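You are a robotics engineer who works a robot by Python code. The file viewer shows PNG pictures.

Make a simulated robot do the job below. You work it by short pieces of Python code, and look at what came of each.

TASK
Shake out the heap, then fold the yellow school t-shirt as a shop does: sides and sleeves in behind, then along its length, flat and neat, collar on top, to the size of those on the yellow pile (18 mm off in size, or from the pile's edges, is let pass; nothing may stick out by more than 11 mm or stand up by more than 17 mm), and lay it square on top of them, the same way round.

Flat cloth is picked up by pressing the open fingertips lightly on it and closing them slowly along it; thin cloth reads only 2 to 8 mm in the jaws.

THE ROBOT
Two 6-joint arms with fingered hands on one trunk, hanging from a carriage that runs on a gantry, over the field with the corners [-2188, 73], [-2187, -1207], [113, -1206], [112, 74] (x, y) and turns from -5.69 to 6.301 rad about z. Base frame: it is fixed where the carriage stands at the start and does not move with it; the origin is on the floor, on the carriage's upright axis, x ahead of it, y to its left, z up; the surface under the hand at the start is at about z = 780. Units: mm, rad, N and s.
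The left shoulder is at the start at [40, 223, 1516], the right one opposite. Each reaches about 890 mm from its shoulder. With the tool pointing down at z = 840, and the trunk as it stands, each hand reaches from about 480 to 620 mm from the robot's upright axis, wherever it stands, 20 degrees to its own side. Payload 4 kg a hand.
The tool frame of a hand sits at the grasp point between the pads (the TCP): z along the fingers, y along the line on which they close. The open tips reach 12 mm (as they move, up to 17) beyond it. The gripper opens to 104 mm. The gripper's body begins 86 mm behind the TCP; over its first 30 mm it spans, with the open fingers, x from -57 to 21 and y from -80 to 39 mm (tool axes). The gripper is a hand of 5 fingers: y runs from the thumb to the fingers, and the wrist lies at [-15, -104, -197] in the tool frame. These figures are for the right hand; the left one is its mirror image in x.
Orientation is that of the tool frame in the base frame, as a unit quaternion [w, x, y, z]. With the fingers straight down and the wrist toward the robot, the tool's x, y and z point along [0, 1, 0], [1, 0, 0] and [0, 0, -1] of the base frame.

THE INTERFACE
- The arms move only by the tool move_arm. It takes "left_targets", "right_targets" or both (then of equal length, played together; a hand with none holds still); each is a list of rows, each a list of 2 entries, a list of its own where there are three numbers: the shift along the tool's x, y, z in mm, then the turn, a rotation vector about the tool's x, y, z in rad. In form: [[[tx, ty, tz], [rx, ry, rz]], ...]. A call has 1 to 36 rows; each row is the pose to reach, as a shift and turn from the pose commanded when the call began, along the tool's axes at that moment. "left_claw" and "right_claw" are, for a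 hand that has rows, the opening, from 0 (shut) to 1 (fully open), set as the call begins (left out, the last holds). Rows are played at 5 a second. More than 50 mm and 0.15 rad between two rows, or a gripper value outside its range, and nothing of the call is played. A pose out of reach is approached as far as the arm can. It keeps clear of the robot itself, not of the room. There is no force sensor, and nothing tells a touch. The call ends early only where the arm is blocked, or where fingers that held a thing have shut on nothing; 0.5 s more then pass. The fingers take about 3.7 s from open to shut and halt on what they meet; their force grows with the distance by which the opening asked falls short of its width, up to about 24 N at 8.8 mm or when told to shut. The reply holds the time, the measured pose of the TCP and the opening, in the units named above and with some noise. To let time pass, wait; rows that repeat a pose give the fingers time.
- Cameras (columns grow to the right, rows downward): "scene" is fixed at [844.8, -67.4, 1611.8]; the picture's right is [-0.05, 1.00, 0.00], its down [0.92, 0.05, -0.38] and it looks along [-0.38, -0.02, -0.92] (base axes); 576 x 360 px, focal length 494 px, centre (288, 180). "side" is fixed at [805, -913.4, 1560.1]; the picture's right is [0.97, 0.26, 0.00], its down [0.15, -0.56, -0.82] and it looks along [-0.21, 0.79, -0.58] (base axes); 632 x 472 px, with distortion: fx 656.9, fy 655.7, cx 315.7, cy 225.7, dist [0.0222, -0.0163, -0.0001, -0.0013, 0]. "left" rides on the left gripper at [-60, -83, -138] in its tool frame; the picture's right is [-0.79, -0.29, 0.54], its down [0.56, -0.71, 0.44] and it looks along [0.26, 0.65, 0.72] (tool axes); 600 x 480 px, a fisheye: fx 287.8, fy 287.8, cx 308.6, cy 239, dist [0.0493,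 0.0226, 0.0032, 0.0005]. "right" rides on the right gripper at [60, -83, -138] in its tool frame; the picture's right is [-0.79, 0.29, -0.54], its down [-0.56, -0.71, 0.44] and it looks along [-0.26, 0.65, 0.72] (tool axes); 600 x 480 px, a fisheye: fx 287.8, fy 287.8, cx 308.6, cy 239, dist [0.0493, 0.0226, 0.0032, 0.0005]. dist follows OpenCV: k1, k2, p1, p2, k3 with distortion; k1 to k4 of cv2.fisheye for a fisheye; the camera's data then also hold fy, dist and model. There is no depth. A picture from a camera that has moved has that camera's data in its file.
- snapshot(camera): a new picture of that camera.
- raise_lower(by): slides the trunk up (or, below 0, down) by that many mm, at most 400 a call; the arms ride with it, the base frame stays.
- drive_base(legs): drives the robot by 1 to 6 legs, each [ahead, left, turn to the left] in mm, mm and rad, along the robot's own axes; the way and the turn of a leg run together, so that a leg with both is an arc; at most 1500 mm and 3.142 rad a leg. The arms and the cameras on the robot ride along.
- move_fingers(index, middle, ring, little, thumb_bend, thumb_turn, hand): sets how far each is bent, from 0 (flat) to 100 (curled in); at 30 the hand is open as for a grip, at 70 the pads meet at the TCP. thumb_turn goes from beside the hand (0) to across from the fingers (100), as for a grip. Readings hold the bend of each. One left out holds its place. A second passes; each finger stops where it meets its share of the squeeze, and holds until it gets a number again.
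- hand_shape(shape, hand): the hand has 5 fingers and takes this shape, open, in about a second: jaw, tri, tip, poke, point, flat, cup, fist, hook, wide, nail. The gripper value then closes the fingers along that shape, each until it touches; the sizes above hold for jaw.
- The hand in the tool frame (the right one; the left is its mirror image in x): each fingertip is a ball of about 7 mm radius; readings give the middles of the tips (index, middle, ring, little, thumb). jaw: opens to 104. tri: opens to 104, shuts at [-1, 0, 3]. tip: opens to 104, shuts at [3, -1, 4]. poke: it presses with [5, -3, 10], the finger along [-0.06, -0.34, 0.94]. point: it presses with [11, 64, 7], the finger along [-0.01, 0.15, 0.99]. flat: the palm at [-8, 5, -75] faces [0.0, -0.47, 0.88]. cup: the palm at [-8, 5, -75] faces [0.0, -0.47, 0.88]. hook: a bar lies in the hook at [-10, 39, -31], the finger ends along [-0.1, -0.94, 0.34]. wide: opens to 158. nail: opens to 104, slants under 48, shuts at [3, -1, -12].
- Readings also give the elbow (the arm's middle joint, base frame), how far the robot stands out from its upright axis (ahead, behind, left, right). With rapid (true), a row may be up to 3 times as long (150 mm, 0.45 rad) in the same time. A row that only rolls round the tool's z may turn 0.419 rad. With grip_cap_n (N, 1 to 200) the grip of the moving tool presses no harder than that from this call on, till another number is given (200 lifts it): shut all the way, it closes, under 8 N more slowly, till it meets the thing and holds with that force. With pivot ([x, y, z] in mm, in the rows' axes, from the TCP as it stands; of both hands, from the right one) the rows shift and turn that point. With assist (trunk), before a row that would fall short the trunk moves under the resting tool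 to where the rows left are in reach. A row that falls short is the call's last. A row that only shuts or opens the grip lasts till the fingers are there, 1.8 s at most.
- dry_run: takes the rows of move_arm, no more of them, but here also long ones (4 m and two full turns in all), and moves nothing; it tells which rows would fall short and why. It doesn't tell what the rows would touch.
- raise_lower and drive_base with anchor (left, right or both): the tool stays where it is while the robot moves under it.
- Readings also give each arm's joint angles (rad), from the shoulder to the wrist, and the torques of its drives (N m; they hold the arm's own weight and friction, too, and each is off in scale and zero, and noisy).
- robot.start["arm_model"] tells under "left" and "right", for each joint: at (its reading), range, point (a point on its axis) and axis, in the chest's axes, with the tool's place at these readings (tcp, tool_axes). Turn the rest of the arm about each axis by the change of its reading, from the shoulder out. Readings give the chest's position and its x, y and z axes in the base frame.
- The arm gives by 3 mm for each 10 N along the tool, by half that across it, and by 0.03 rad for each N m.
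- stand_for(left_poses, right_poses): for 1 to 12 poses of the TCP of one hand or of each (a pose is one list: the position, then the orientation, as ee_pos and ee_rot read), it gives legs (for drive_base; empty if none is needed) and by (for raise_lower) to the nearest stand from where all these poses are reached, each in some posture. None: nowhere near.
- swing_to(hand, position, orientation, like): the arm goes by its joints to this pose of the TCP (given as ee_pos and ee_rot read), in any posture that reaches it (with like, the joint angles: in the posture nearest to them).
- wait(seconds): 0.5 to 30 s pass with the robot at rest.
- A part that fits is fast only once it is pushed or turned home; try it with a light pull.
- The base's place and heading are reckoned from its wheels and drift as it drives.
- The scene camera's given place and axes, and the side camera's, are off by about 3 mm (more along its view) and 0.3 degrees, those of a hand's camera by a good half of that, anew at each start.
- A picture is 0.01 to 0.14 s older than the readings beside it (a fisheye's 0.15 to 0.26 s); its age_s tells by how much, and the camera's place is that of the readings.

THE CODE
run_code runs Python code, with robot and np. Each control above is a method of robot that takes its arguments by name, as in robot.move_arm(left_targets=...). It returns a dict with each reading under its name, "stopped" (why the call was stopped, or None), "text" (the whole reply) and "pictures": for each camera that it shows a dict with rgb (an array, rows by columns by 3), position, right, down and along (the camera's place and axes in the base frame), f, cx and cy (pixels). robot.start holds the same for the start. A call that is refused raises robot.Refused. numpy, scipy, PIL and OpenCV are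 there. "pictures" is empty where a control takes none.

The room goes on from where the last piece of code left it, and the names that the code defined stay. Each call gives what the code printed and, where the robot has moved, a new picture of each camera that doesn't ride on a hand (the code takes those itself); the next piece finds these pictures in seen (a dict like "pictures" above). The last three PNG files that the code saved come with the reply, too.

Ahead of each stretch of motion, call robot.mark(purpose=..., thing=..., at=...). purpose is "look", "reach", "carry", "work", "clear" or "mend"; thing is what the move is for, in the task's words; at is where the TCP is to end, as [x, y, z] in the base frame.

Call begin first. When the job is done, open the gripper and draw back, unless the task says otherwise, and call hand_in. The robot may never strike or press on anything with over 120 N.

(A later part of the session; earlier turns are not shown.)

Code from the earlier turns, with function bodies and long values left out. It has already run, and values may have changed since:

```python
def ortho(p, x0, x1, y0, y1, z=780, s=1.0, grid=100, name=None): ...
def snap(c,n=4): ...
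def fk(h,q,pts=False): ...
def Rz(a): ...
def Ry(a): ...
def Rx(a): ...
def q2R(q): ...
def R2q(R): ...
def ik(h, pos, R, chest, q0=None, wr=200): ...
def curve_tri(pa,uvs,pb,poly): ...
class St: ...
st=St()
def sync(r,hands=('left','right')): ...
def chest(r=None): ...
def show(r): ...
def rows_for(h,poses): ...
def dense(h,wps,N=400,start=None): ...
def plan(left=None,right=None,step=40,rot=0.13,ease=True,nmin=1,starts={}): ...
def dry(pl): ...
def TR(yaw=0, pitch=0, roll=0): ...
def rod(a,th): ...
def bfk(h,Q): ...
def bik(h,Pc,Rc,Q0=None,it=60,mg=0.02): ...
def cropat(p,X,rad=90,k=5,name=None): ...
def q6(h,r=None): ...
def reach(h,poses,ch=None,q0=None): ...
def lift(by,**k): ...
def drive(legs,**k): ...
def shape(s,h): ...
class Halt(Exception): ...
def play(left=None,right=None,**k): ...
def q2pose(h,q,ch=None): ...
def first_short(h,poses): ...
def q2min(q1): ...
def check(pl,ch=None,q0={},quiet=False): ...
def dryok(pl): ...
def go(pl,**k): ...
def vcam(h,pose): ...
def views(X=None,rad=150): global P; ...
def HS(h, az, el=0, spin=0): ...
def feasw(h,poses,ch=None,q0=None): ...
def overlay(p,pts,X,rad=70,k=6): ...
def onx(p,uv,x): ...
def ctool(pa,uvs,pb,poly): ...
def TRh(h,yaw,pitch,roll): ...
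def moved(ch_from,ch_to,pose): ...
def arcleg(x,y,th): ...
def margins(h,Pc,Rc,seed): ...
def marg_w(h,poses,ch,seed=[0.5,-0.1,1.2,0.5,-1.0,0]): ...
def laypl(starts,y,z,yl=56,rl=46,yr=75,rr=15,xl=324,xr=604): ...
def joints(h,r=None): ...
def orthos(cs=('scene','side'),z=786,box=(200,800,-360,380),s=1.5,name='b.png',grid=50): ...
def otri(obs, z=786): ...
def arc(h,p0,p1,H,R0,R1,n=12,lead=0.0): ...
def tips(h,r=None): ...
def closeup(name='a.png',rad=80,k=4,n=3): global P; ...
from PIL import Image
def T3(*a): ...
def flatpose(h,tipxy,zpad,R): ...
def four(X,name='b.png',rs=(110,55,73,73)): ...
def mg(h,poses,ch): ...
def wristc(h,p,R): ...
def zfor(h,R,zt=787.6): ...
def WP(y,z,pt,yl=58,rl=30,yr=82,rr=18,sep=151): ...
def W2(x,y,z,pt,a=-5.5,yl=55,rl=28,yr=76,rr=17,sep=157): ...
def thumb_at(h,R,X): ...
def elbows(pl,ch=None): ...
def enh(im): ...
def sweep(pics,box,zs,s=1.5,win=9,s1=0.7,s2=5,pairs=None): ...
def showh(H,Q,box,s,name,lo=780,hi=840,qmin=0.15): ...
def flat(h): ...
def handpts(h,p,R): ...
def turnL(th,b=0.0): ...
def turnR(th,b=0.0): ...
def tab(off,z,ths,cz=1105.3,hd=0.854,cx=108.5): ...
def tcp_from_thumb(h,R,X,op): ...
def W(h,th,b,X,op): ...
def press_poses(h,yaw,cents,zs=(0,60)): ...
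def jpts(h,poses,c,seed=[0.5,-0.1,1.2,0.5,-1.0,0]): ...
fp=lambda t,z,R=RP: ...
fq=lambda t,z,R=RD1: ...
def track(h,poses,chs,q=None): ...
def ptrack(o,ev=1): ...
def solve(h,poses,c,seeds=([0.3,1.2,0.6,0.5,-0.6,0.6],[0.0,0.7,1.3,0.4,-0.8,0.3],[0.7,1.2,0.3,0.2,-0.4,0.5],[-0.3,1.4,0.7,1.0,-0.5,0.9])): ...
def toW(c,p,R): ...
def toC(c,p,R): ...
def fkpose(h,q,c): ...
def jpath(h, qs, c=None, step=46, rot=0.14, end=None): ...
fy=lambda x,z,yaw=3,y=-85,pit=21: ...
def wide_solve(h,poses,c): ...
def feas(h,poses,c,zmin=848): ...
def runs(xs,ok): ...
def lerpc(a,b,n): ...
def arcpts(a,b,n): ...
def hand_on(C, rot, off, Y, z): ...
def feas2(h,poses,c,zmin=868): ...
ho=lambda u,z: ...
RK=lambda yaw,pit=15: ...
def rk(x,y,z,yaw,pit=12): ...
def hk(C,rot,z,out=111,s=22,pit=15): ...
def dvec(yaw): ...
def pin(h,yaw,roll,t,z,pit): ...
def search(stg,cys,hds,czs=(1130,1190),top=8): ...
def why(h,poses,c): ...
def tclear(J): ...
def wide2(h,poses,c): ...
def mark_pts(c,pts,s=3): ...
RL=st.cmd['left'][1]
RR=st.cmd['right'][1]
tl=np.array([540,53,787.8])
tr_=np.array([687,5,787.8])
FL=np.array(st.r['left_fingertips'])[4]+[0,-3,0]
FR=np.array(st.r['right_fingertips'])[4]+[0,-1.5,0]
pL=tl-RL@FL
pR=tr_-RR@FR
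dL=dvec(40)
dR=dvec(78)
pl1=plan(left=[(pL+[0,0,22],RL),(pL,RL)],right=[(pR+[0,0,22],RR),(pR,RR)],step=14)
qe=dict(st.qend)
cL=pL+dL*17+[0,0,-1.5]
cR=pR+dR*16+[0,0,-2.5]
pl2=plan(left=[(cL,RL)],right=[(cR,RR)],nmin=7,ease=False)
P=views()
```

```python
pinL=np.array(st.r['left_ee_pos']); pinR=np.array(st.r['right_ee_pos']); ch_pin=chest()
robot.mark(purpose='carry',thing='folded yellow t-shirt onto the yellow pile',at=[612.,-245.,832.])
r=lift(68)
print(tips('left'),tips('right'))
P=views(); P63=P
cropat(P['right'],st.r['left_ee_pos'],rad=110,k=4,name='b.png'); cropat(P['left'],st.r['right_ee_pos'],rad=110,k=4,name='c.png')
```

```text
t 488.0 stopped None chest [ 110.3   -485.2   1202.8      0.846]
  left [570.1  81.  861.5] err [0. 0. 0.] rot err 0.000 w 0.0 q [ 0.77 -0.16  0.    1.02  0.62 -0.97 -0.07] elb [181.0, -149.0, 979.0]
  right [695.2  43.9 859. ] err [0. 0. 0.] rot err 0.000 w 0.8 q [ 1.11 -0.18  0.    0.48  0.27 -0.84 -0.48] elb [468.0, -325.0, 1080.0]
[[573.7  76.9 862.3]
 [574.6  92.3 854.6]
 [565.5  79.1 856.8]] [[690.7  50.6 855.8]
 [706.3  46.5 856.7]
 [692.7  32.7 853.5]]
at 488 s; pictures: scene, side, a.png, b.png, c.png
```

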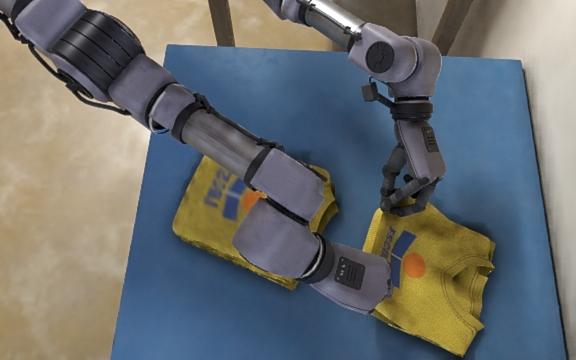

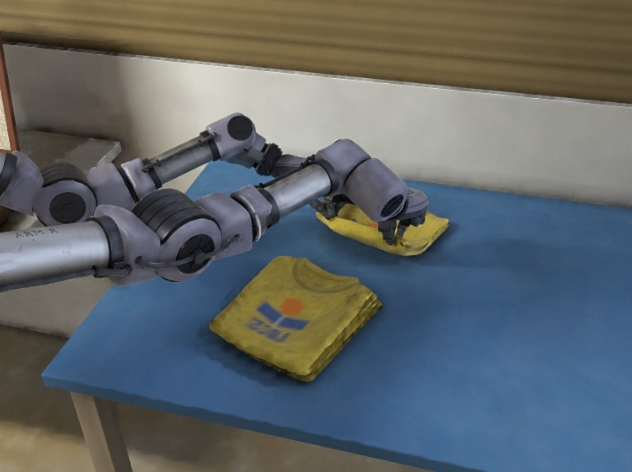

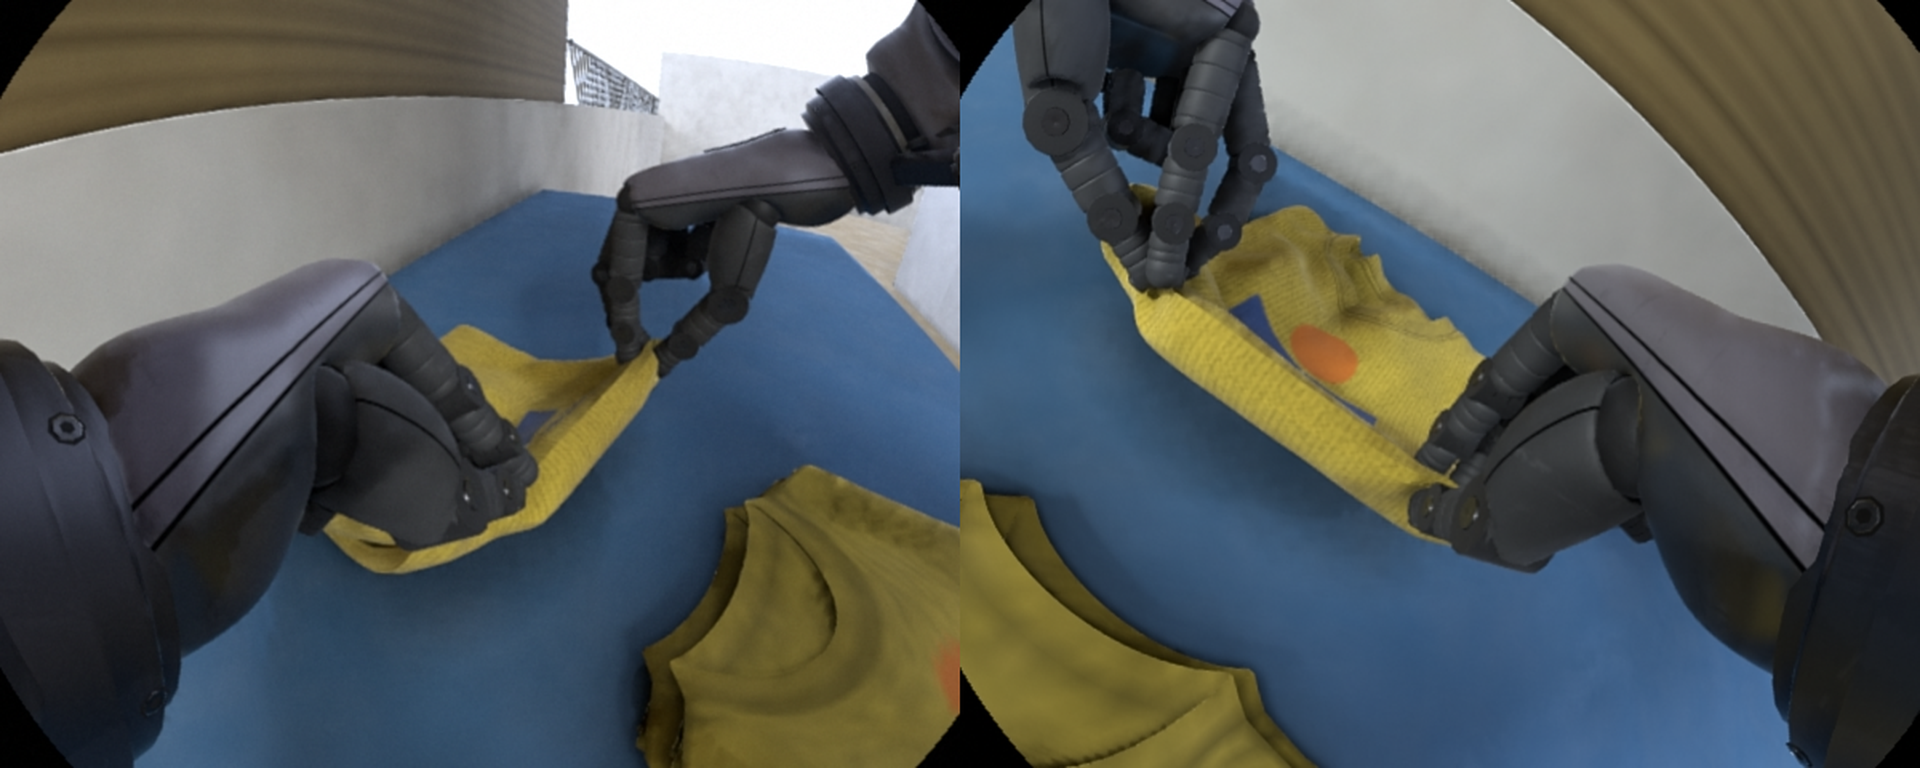

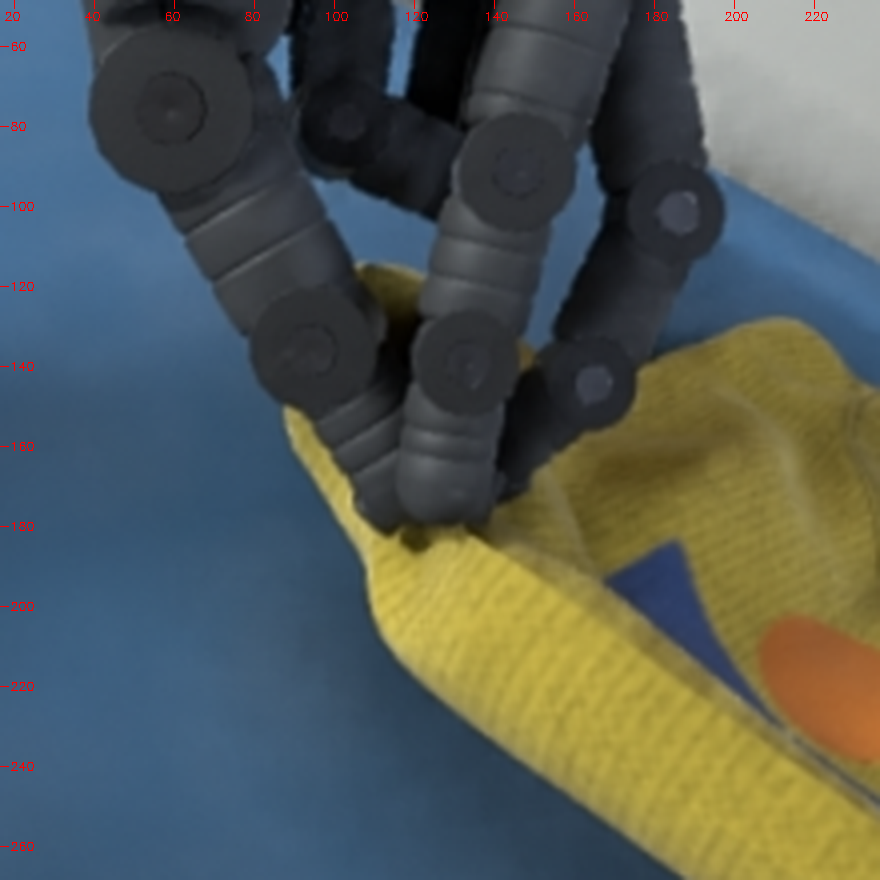

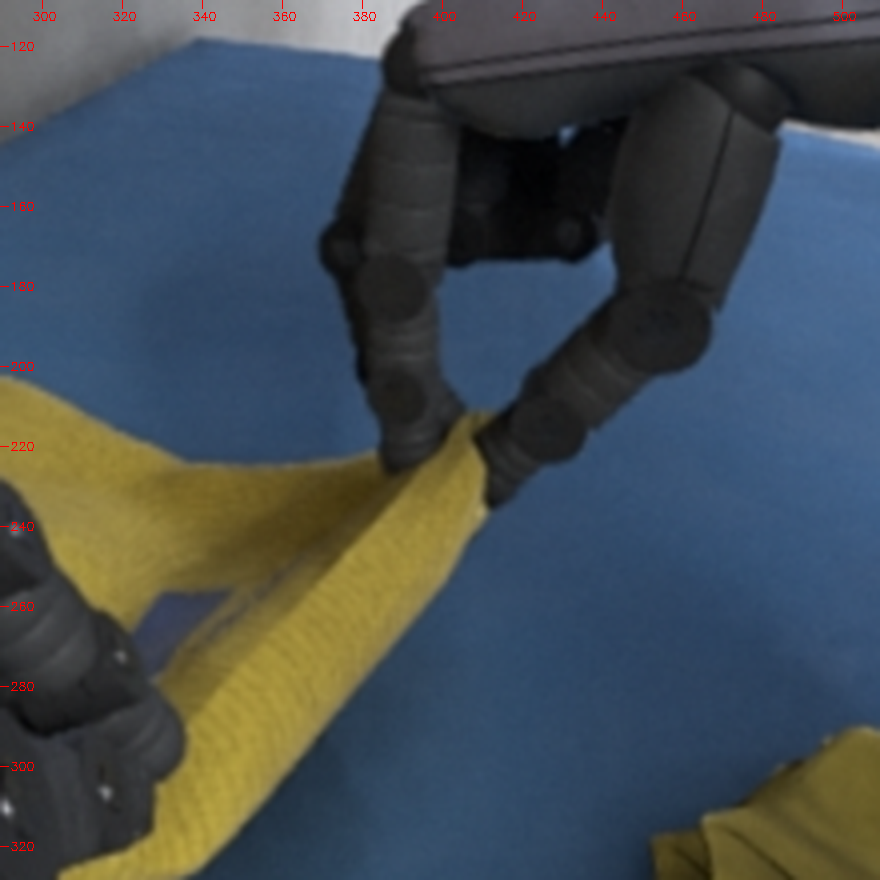

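```python
C0=np.array([660.,146.]); C1=np.array([560.,-143.]); dth=np.radians(3.0)
def chest_for(t):
    c=np.array(ch_pin[:2]); Cn=C0+(C1-C0)*t; a=dth*min(1,t/0.6)
    p=Cn+Rz(a)[:2,:2]@(c-C0); return p[0],p[1],ch_pin[3]+a
print(chest_for(0.6),chest_for(1))
r=drive([arcleg(*chest_for(0.6))])
print(tips('left'),tips('right'))
P=views(); P64=P
orthos(z=820,box=(400,820,-340,200),s=2.0)
```

```text
(np.float64(85.1496576448169), np.float64(-685.7474272576378), np.float64(0.8986066057680385)) (np.float64(45.1496576448169), np.float64(-801.3474272576378), np.float64(0.8986066057680385))
t 490.0 stopped None chest [  86.    -683.5   1202.7      0.899]
  left [515.9 -94.4 861.5] err [0. 0. 0.] rot err 0.000 w 0.0 q [ 0.77 -0.16  0.    1.03  0.62 -0.97 -0.07] elb [139.0, -344.0, 979.0]
  right [ 642.4 -125.   859.8] err [0. 0. 0.] rot err 0.000 w 0.8 q [ 1.11 -0.18  0.    0.49  0.27 -0.84 -0.48] elb [434.0, -505.0, 1078.0]
[[519.7 -98.3 862.3]
 [519.8 -82.9 854.6]
 [511.4 -96.6 856.8]] [[ 637.6 -118.5  856.6]
 [ 653.3 -121.8  857.5]
 [ 639.7 -136.   854.7]]
at 490 s; pictures: scene, side, a.png, b.png
```

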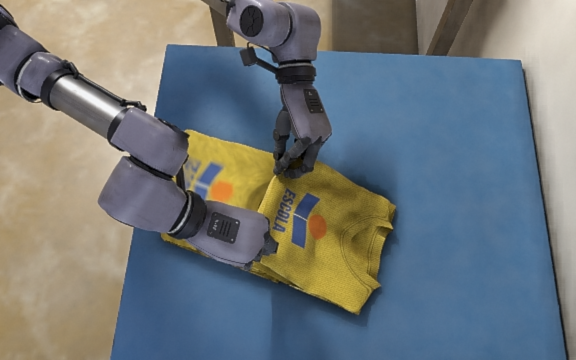

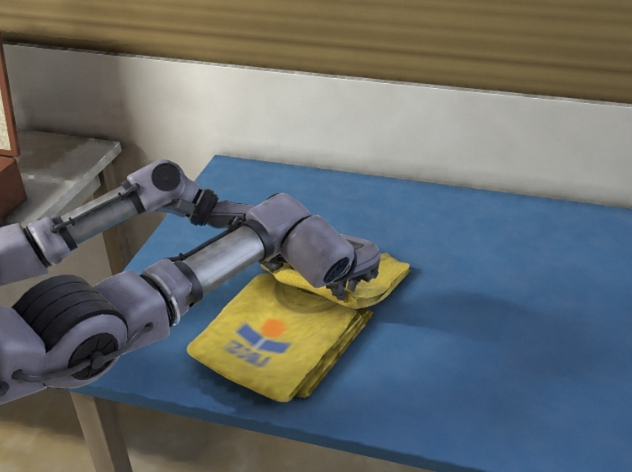

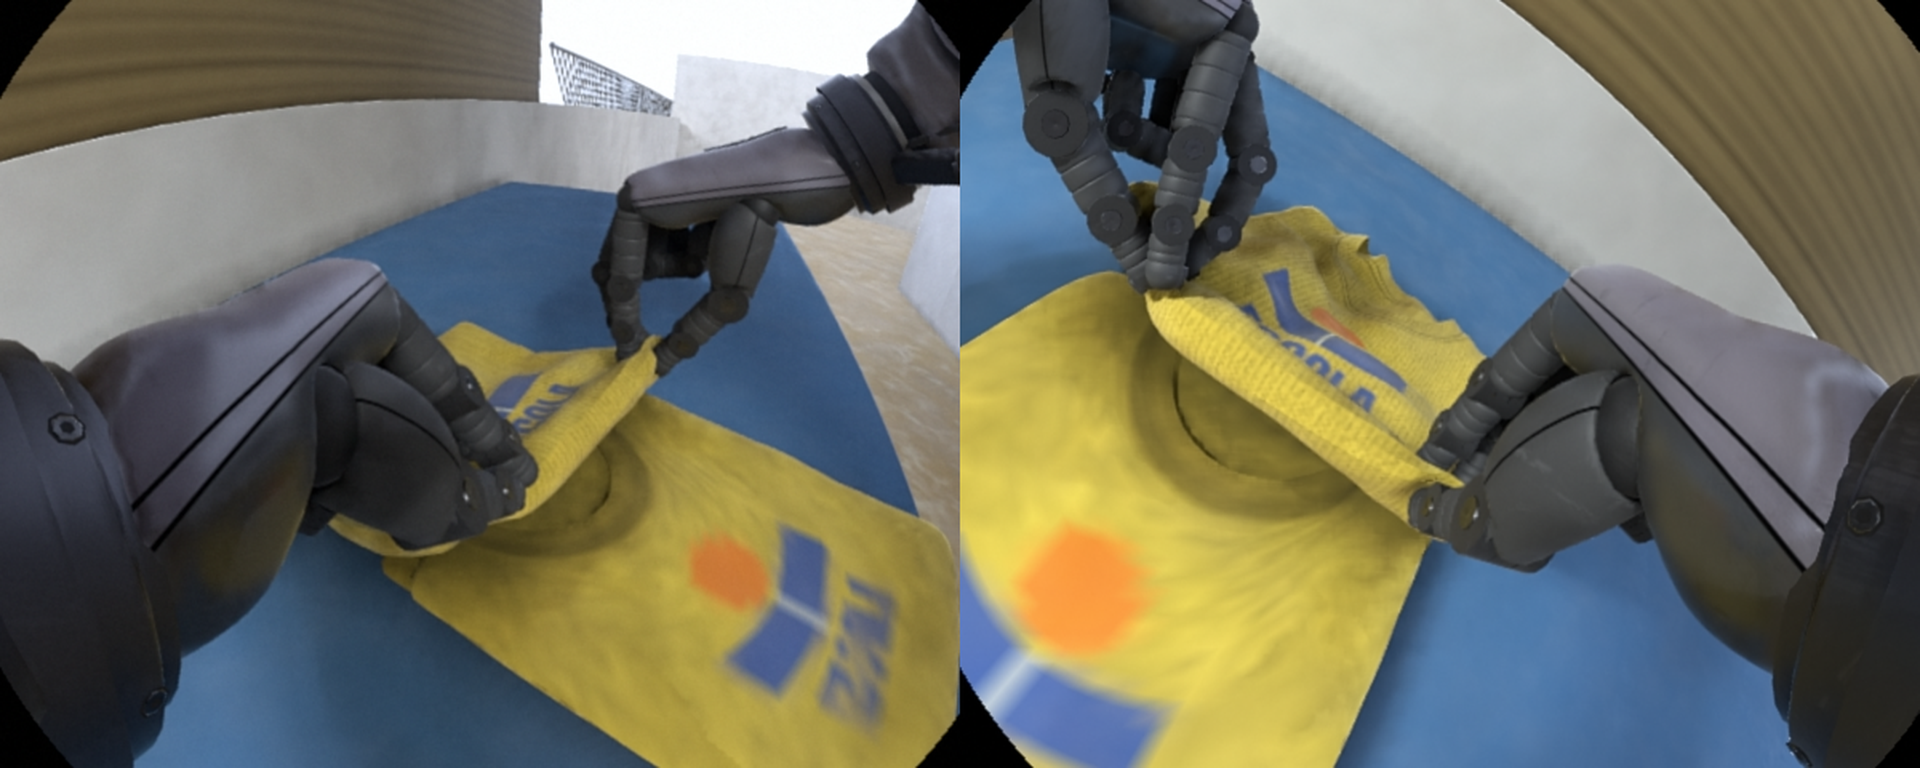

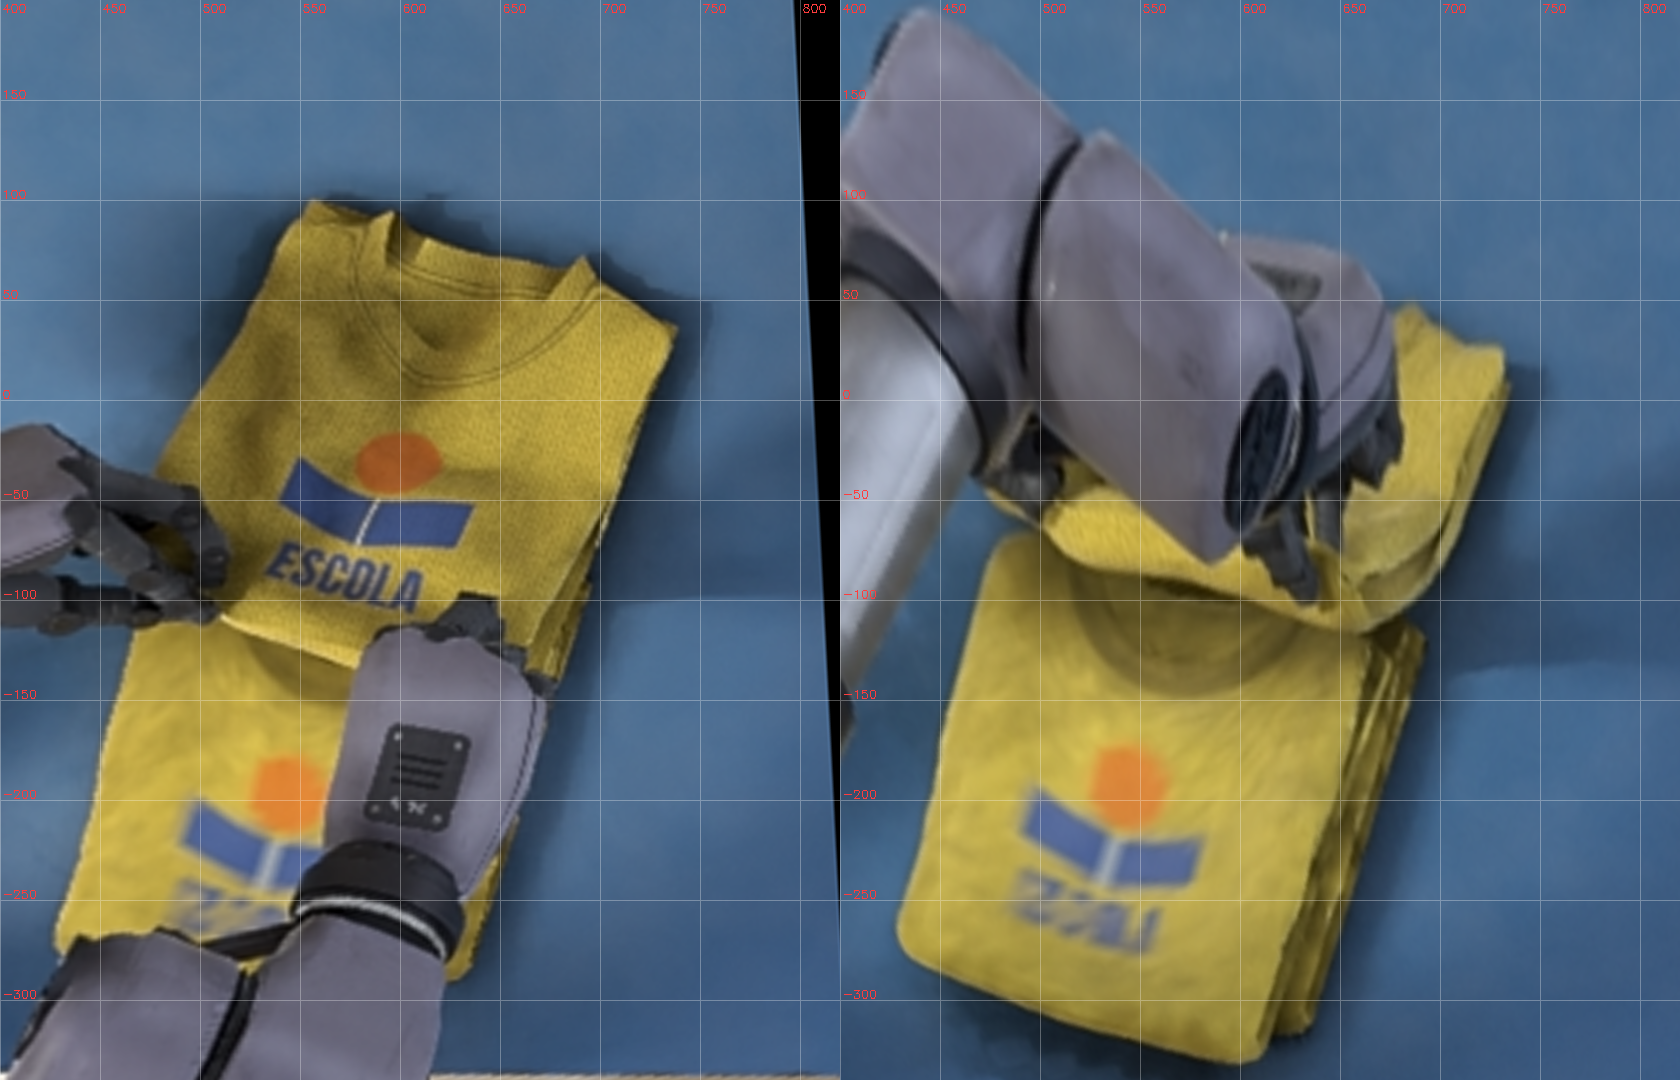

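```python
Image.fromarray(np.hstack([ortho(P[c],400,720,-360,-20,z=817,s=3,grid=20) for c in ('left','right')])).save('b.png')
Image.fromarray(np.hstack([ortho(P['side'],400,720,-360,-20,z=z,s=3,grid=20) for z in (821,792)])).save('c.png')
cropat(P['side'],(620,-110,820),rad=110,k=6,name='d.png')
UT=np.array([0.284,0.959,0]); VT=np.array([0.959,-0.284,0])
pl0=st.cmd['left'][0].copy(); pr0=st.cmd['right'][0].copy(); c=chest()
for dz in (100,70,35,0,-30):
    row=[]
    for t in (-20,0,40,80,120,160,200):
        best=[]
        for h,p0,yaw,roll,pits in (('left',pl0,43,39,(13,25,35)),('right',pr0,81,0,(10,25,35))):
            m,Q,J=feas2(h,[(p0-t*UT+[0,0,dz],TRh(h,yaw,pp,roll)) for pp in pits],c)
            best.append('/'.join('%.2f'%x for x in m))
        row.append('%4d L %s R %s'%(t,*best))
    print('dz',dz); print('\n'.join(row))
```

```text
dz 100
 -20 L 0.25/0.25/0.26 R 0.15/0.23/0.24
   0 L 0.22/0.22/0.23 R 0.21/0.23/0.25
  40 L 0.16/0.15/0.11 R 0.21/0.23/0.26
  80 L -0.09/-0.19/-0.23 R 0.21/0.25/0.27
 120 L -1.00/-1.00/-1.00 R 0.22/0.27/0.30
 160 L -1.00/-1.00/-1.00 R 0.24/0.29/0.33
 200 L -1.00/-1.00/-1.00 R 0.26/0.34/0.26
dz 70
 -20 L 0.25/0.26/0.27 R 0.02/0.23/0.25
   0 L 0.22/0.23/0.24 R 0.21/0.23/0.25
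  40 L 0.16/0.15/0.13 R 0.21/0.24/0.26
  80 L -0.09/-0.18/-0.20 R 0.22/0.25/0.28
 120 L -1.00/-1.00/-1.00 R 0.23/0.27/0.30
 160 L -1.00/-1.00/-1.00 R 0.24/0.30/0.34
 200 L -1.00/-1.00/-1.00 R 0.27/0.34/0.17
dz 35
 -20 L 0.26/0.27/0.29 R -1.00/0.24/0.26
   0 L 0.23/0.24/0.26 R 0.22/0.24/0.26
  40 L 0.17/0.16/0.16 R 0.22/0.24/0.27
  80 L -0.08/-0.16/-0.16 R 0.22/0.26/0.29
 120 L -0.44/-0.50/-0.48 R 0.23/0.28/0.31
 160 L -1.00/-1.00/-1.00 R 0.25/0.30/0.29
 200 L -1.00/-1.00/-1.00 R 0.27/0.27/0.08
dz 0
 -20 L 0.27/0.28/0.30 R -1.00/0.25/0.27
   0 L 0.24/0.25/0.27 R 0.19/0.25/0.27
  40 L 0.19/0.19/0.21 R 0.22/0.25/0.28
  80 L -0.06/-0.12/-0.09 R 0.23/0.27/0.30
 120 L -0.40/-0.43/-0.40 R 0.24/0.28/0.32
 160 L -1.00/-1.00/-1.00 R 0.25/0.31/0.21
 200 L -1.00/-1.00/-1.00 R 0.28/0.18/0.02
dz -30
 -20 L 0.28/0.29/0.32 R -1.00/0.18/0.27
   0 L 0.25/0.27/0.29 R -1.00/0.25/0.28
  40 L 0.20/0.21/0.24 R 0.23/0.26/0.29
  80 L -0.03/-0.07/-0.03 R 0.23/0.27/0.31
 120 L -0.35/-0.37/-0.32 R 0.24/0.29/0.33
 160 L -1.00/-1.00/-0.56 R 0.26/0.32/0.17
 200 L -1.00/-1.00/-1.00 R 0.28/0.12/-0.01
at 490 s; pictures: b.png, c.png, d.png
```

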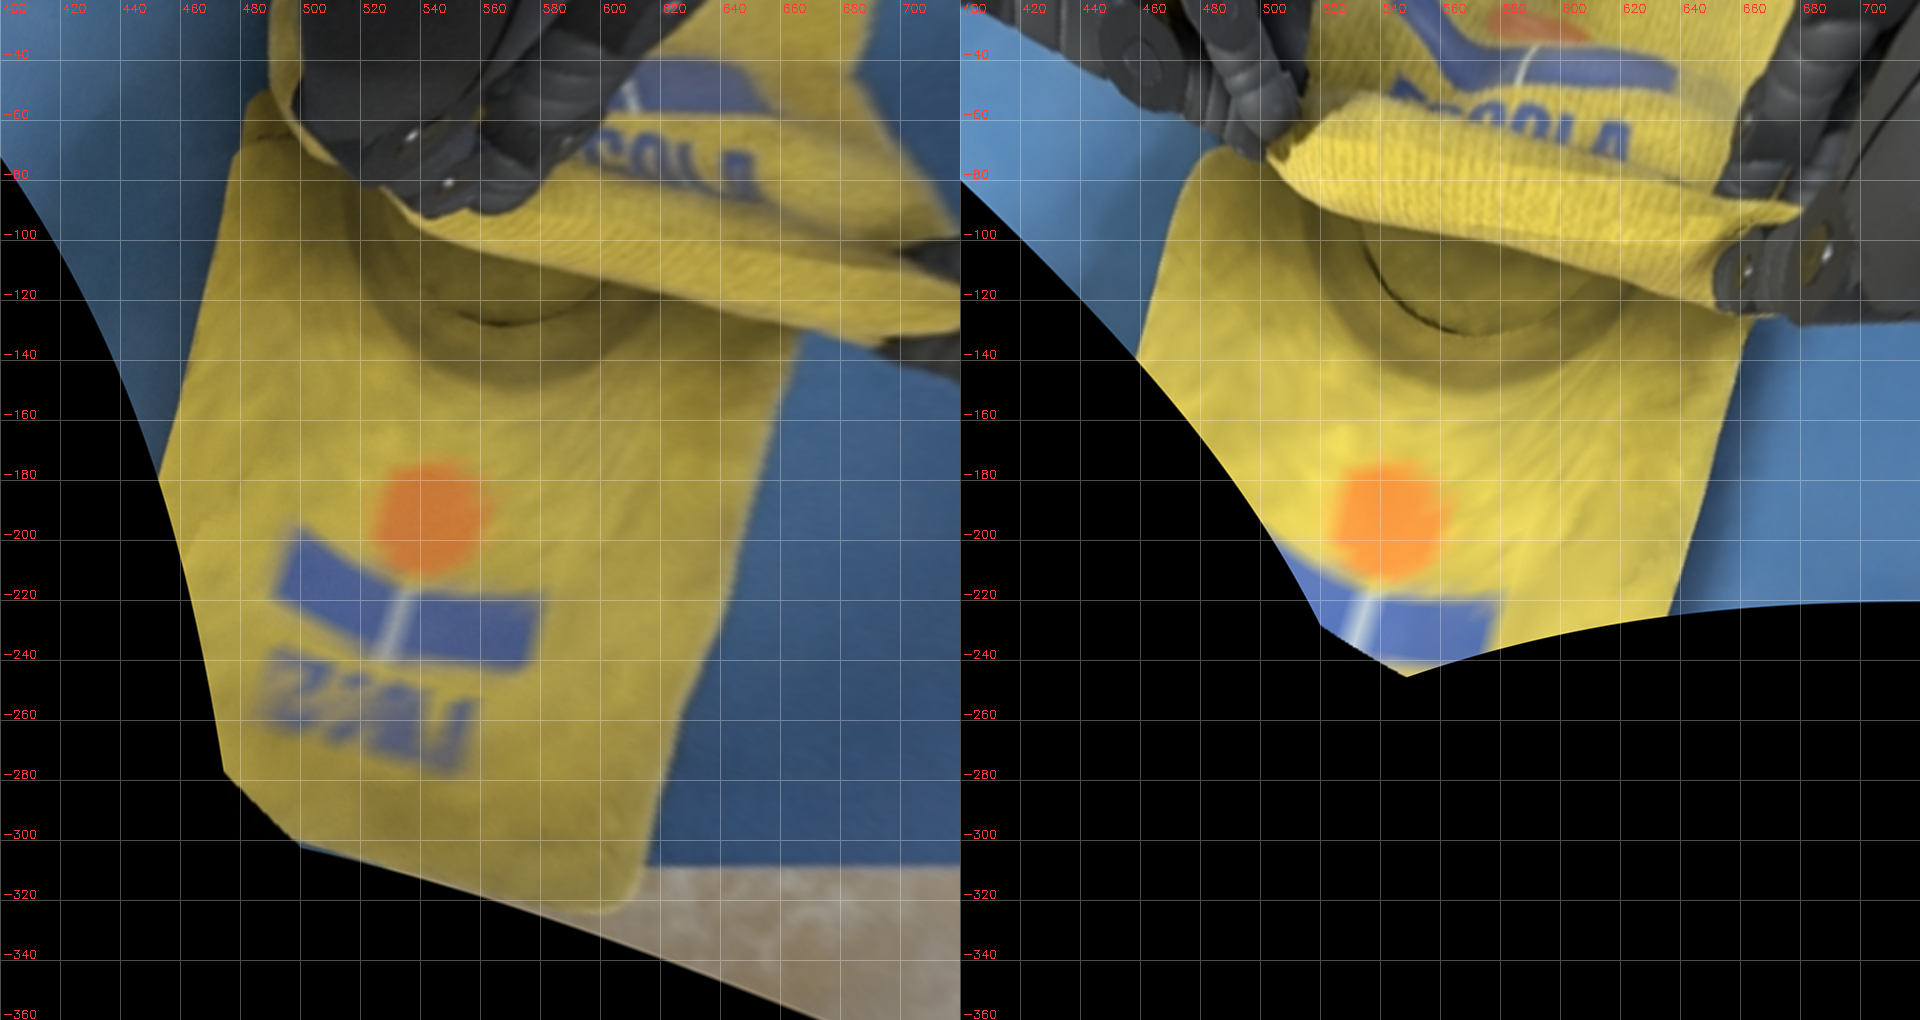

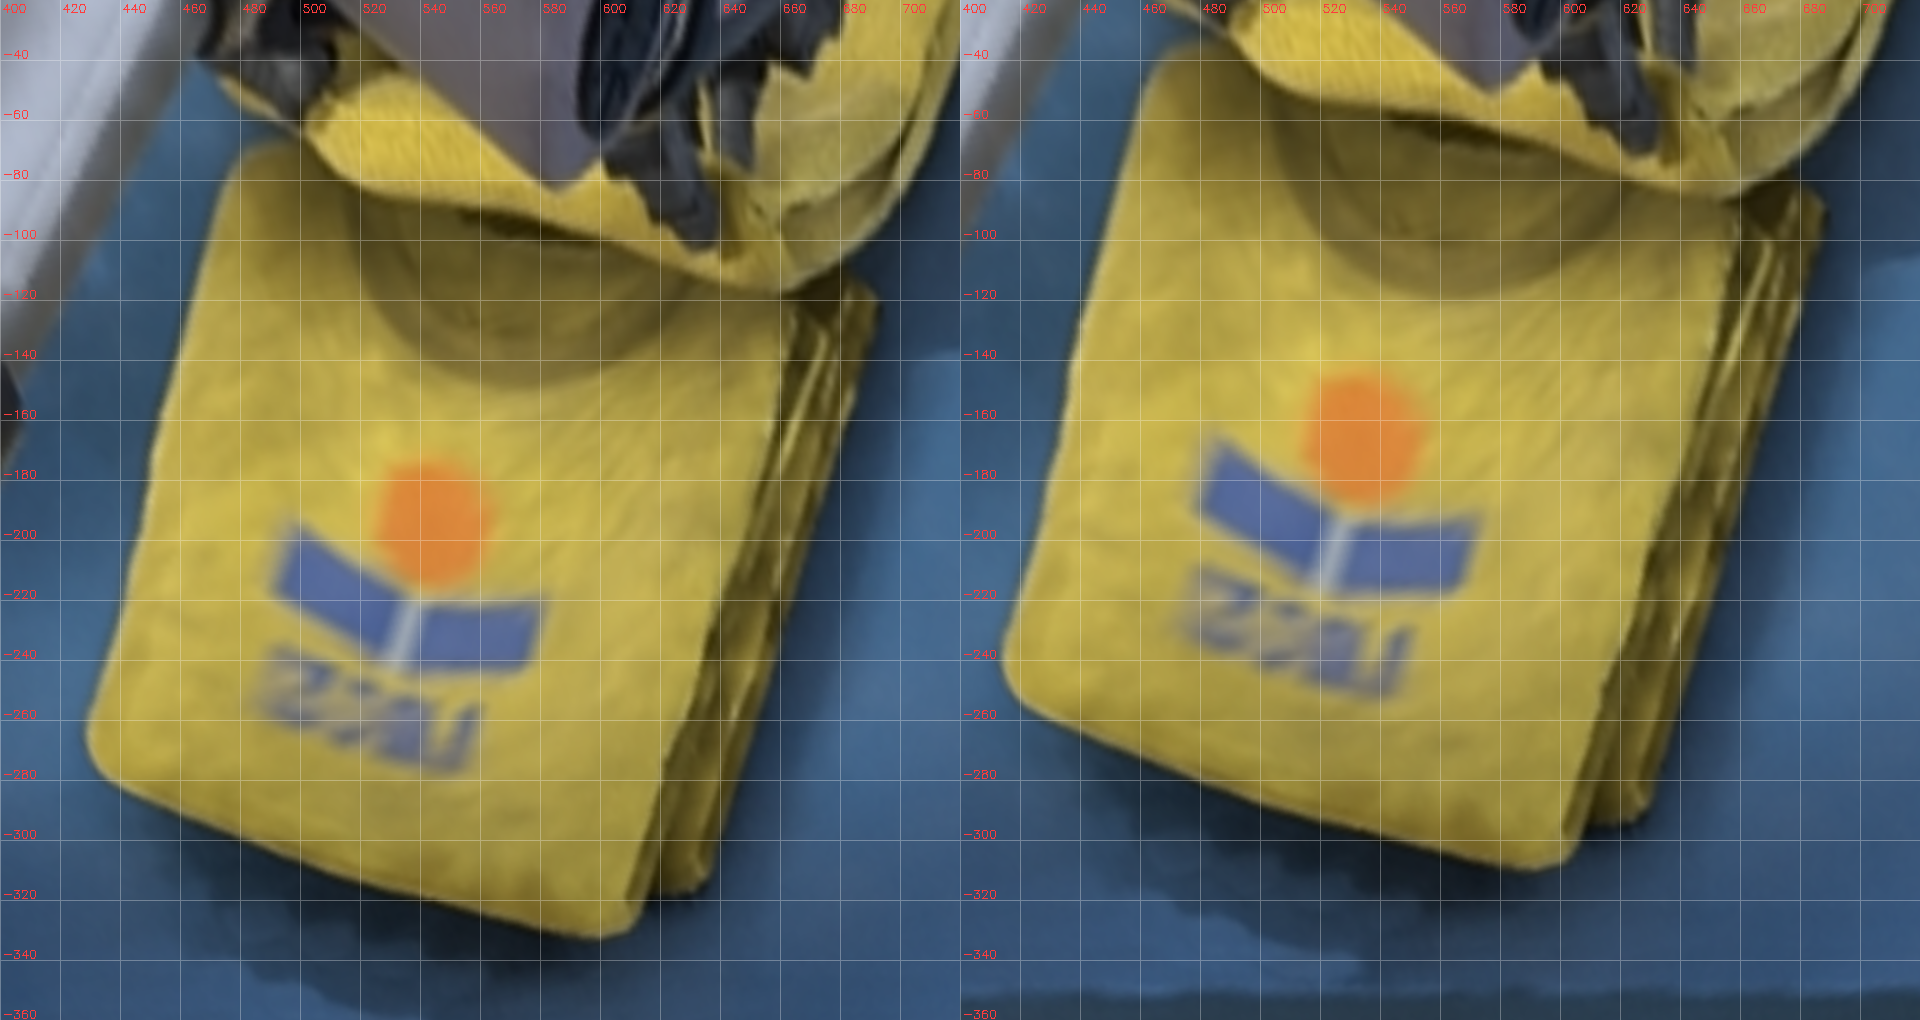

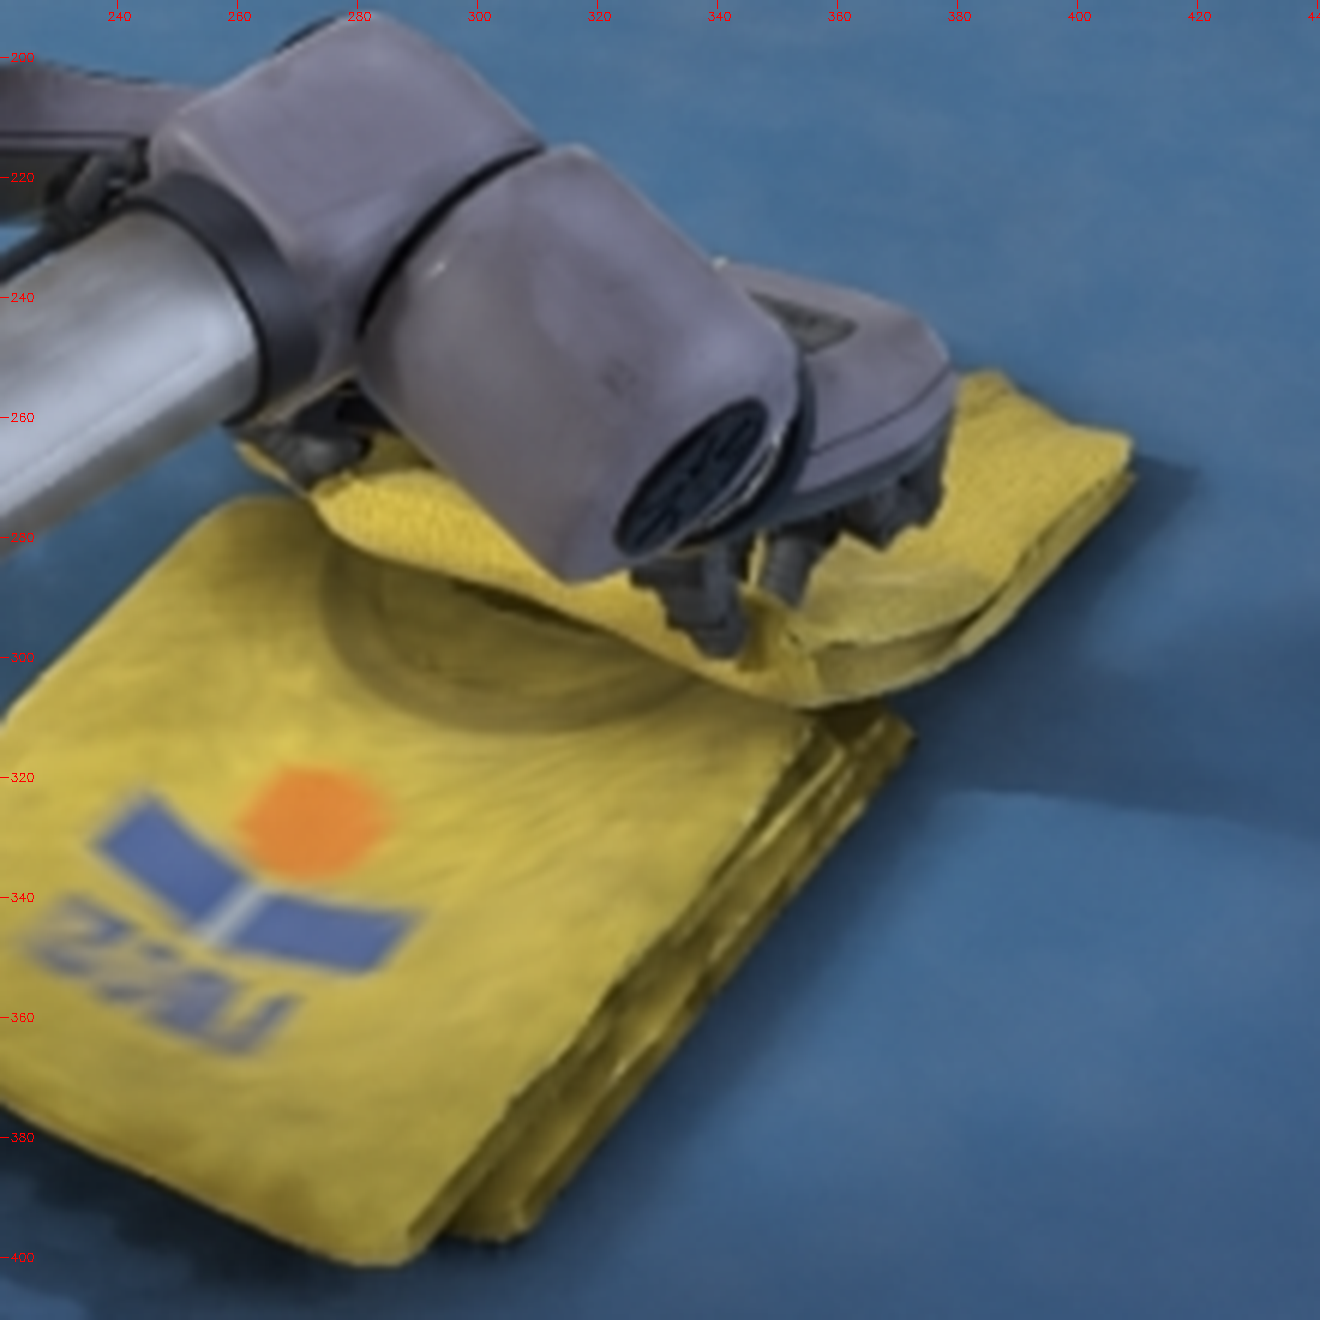

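```python
UT=np.array([0.259,0.966,0]); VT=np.array([0.966,-0.259,0])
robot.mark(purpose='carry',thing='folded yellow t-shirt, lifted over the end of the pile',at=[float(x) for x in pr0+[0,0,90]])
def hp(t,dz,dv,da,pl_=13,pr_=10):
    # t along -U, dv along V, da extra turn of the hands' line (deg)
    e=65*np.tan(np.radians(da))
    return ((pl0-(t+e)*UT+dv*VT+[0,0,dz],TRh('left',43+da,pl_,39)),(pr0-(t-e)*UT+dv*VT+[0,0,dz],TRh('right',81+da,pr_,0)))
W=[hp(-10,35,-3,1,13,16),hp(-10,65,-7,2.5,13,18),hp(-2,90,-10,3,13,18)]
pl=plan(left=[w[0] for w in W],right=[w[1] for w in W],step=14)
r=go(pl)
print(tips('left'),tips('right'))
P=views(); P65=P
orthos(z=810,box=(400,820,-340,200),s=2.0)
cropat(P['side'],(620,-90,850),rad=110,k=6,name='d.png')
```

```text
left n 8 maxerr 0.0  body 0.17@7 lim 0.21 |q5| 0.98 dq 0.05 elb y<-342 z>980 wr y<-80 z>984 end [ 0.77 -0.19  1.29  0.46 -1.16  0.15]
right n 8 maxerr 0.0  body 0.21@7 lim 0.22 |q5| 0.85 dq 0.07 elb y<-506 z>1051 wr y<-263 z>1040 end [ 1.02 -0.19  0.9   0.31 -1.05 -0.48]
t 492.3 stopped None chest [  86.1   -683.3   1202.8      0.899]
  left [505.5 -92.5 952. ] err [-0.4  0.7  0.5] rot err 0.004 w 0.0 q [ 0.77 -0.19  0.    1.29  0.46 -1.15  0.15] elb [146.0, -352.0, 980.0]
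  right [ 634.1 -116.7  950.1] err [-0.   0.5  0.3] rot err 0.004 w 0.8 q [ 1.02 -0.19  0.    0.9   0.31 -1.05 -0.48] elb [424.0, -513.0, 1052.0]
[[509.5 -96.2 952.8]
 [508.7 -80.8 945.1]
 [501.2 -94.9 947.3]] [[ 629.  -109.8  947.2]
 [ 644.9 -112.7  948.5]
 [ 632.  -125.8  943.2]]
at 492 s; pictures: scene, side, a.png, b.png, d.png
```

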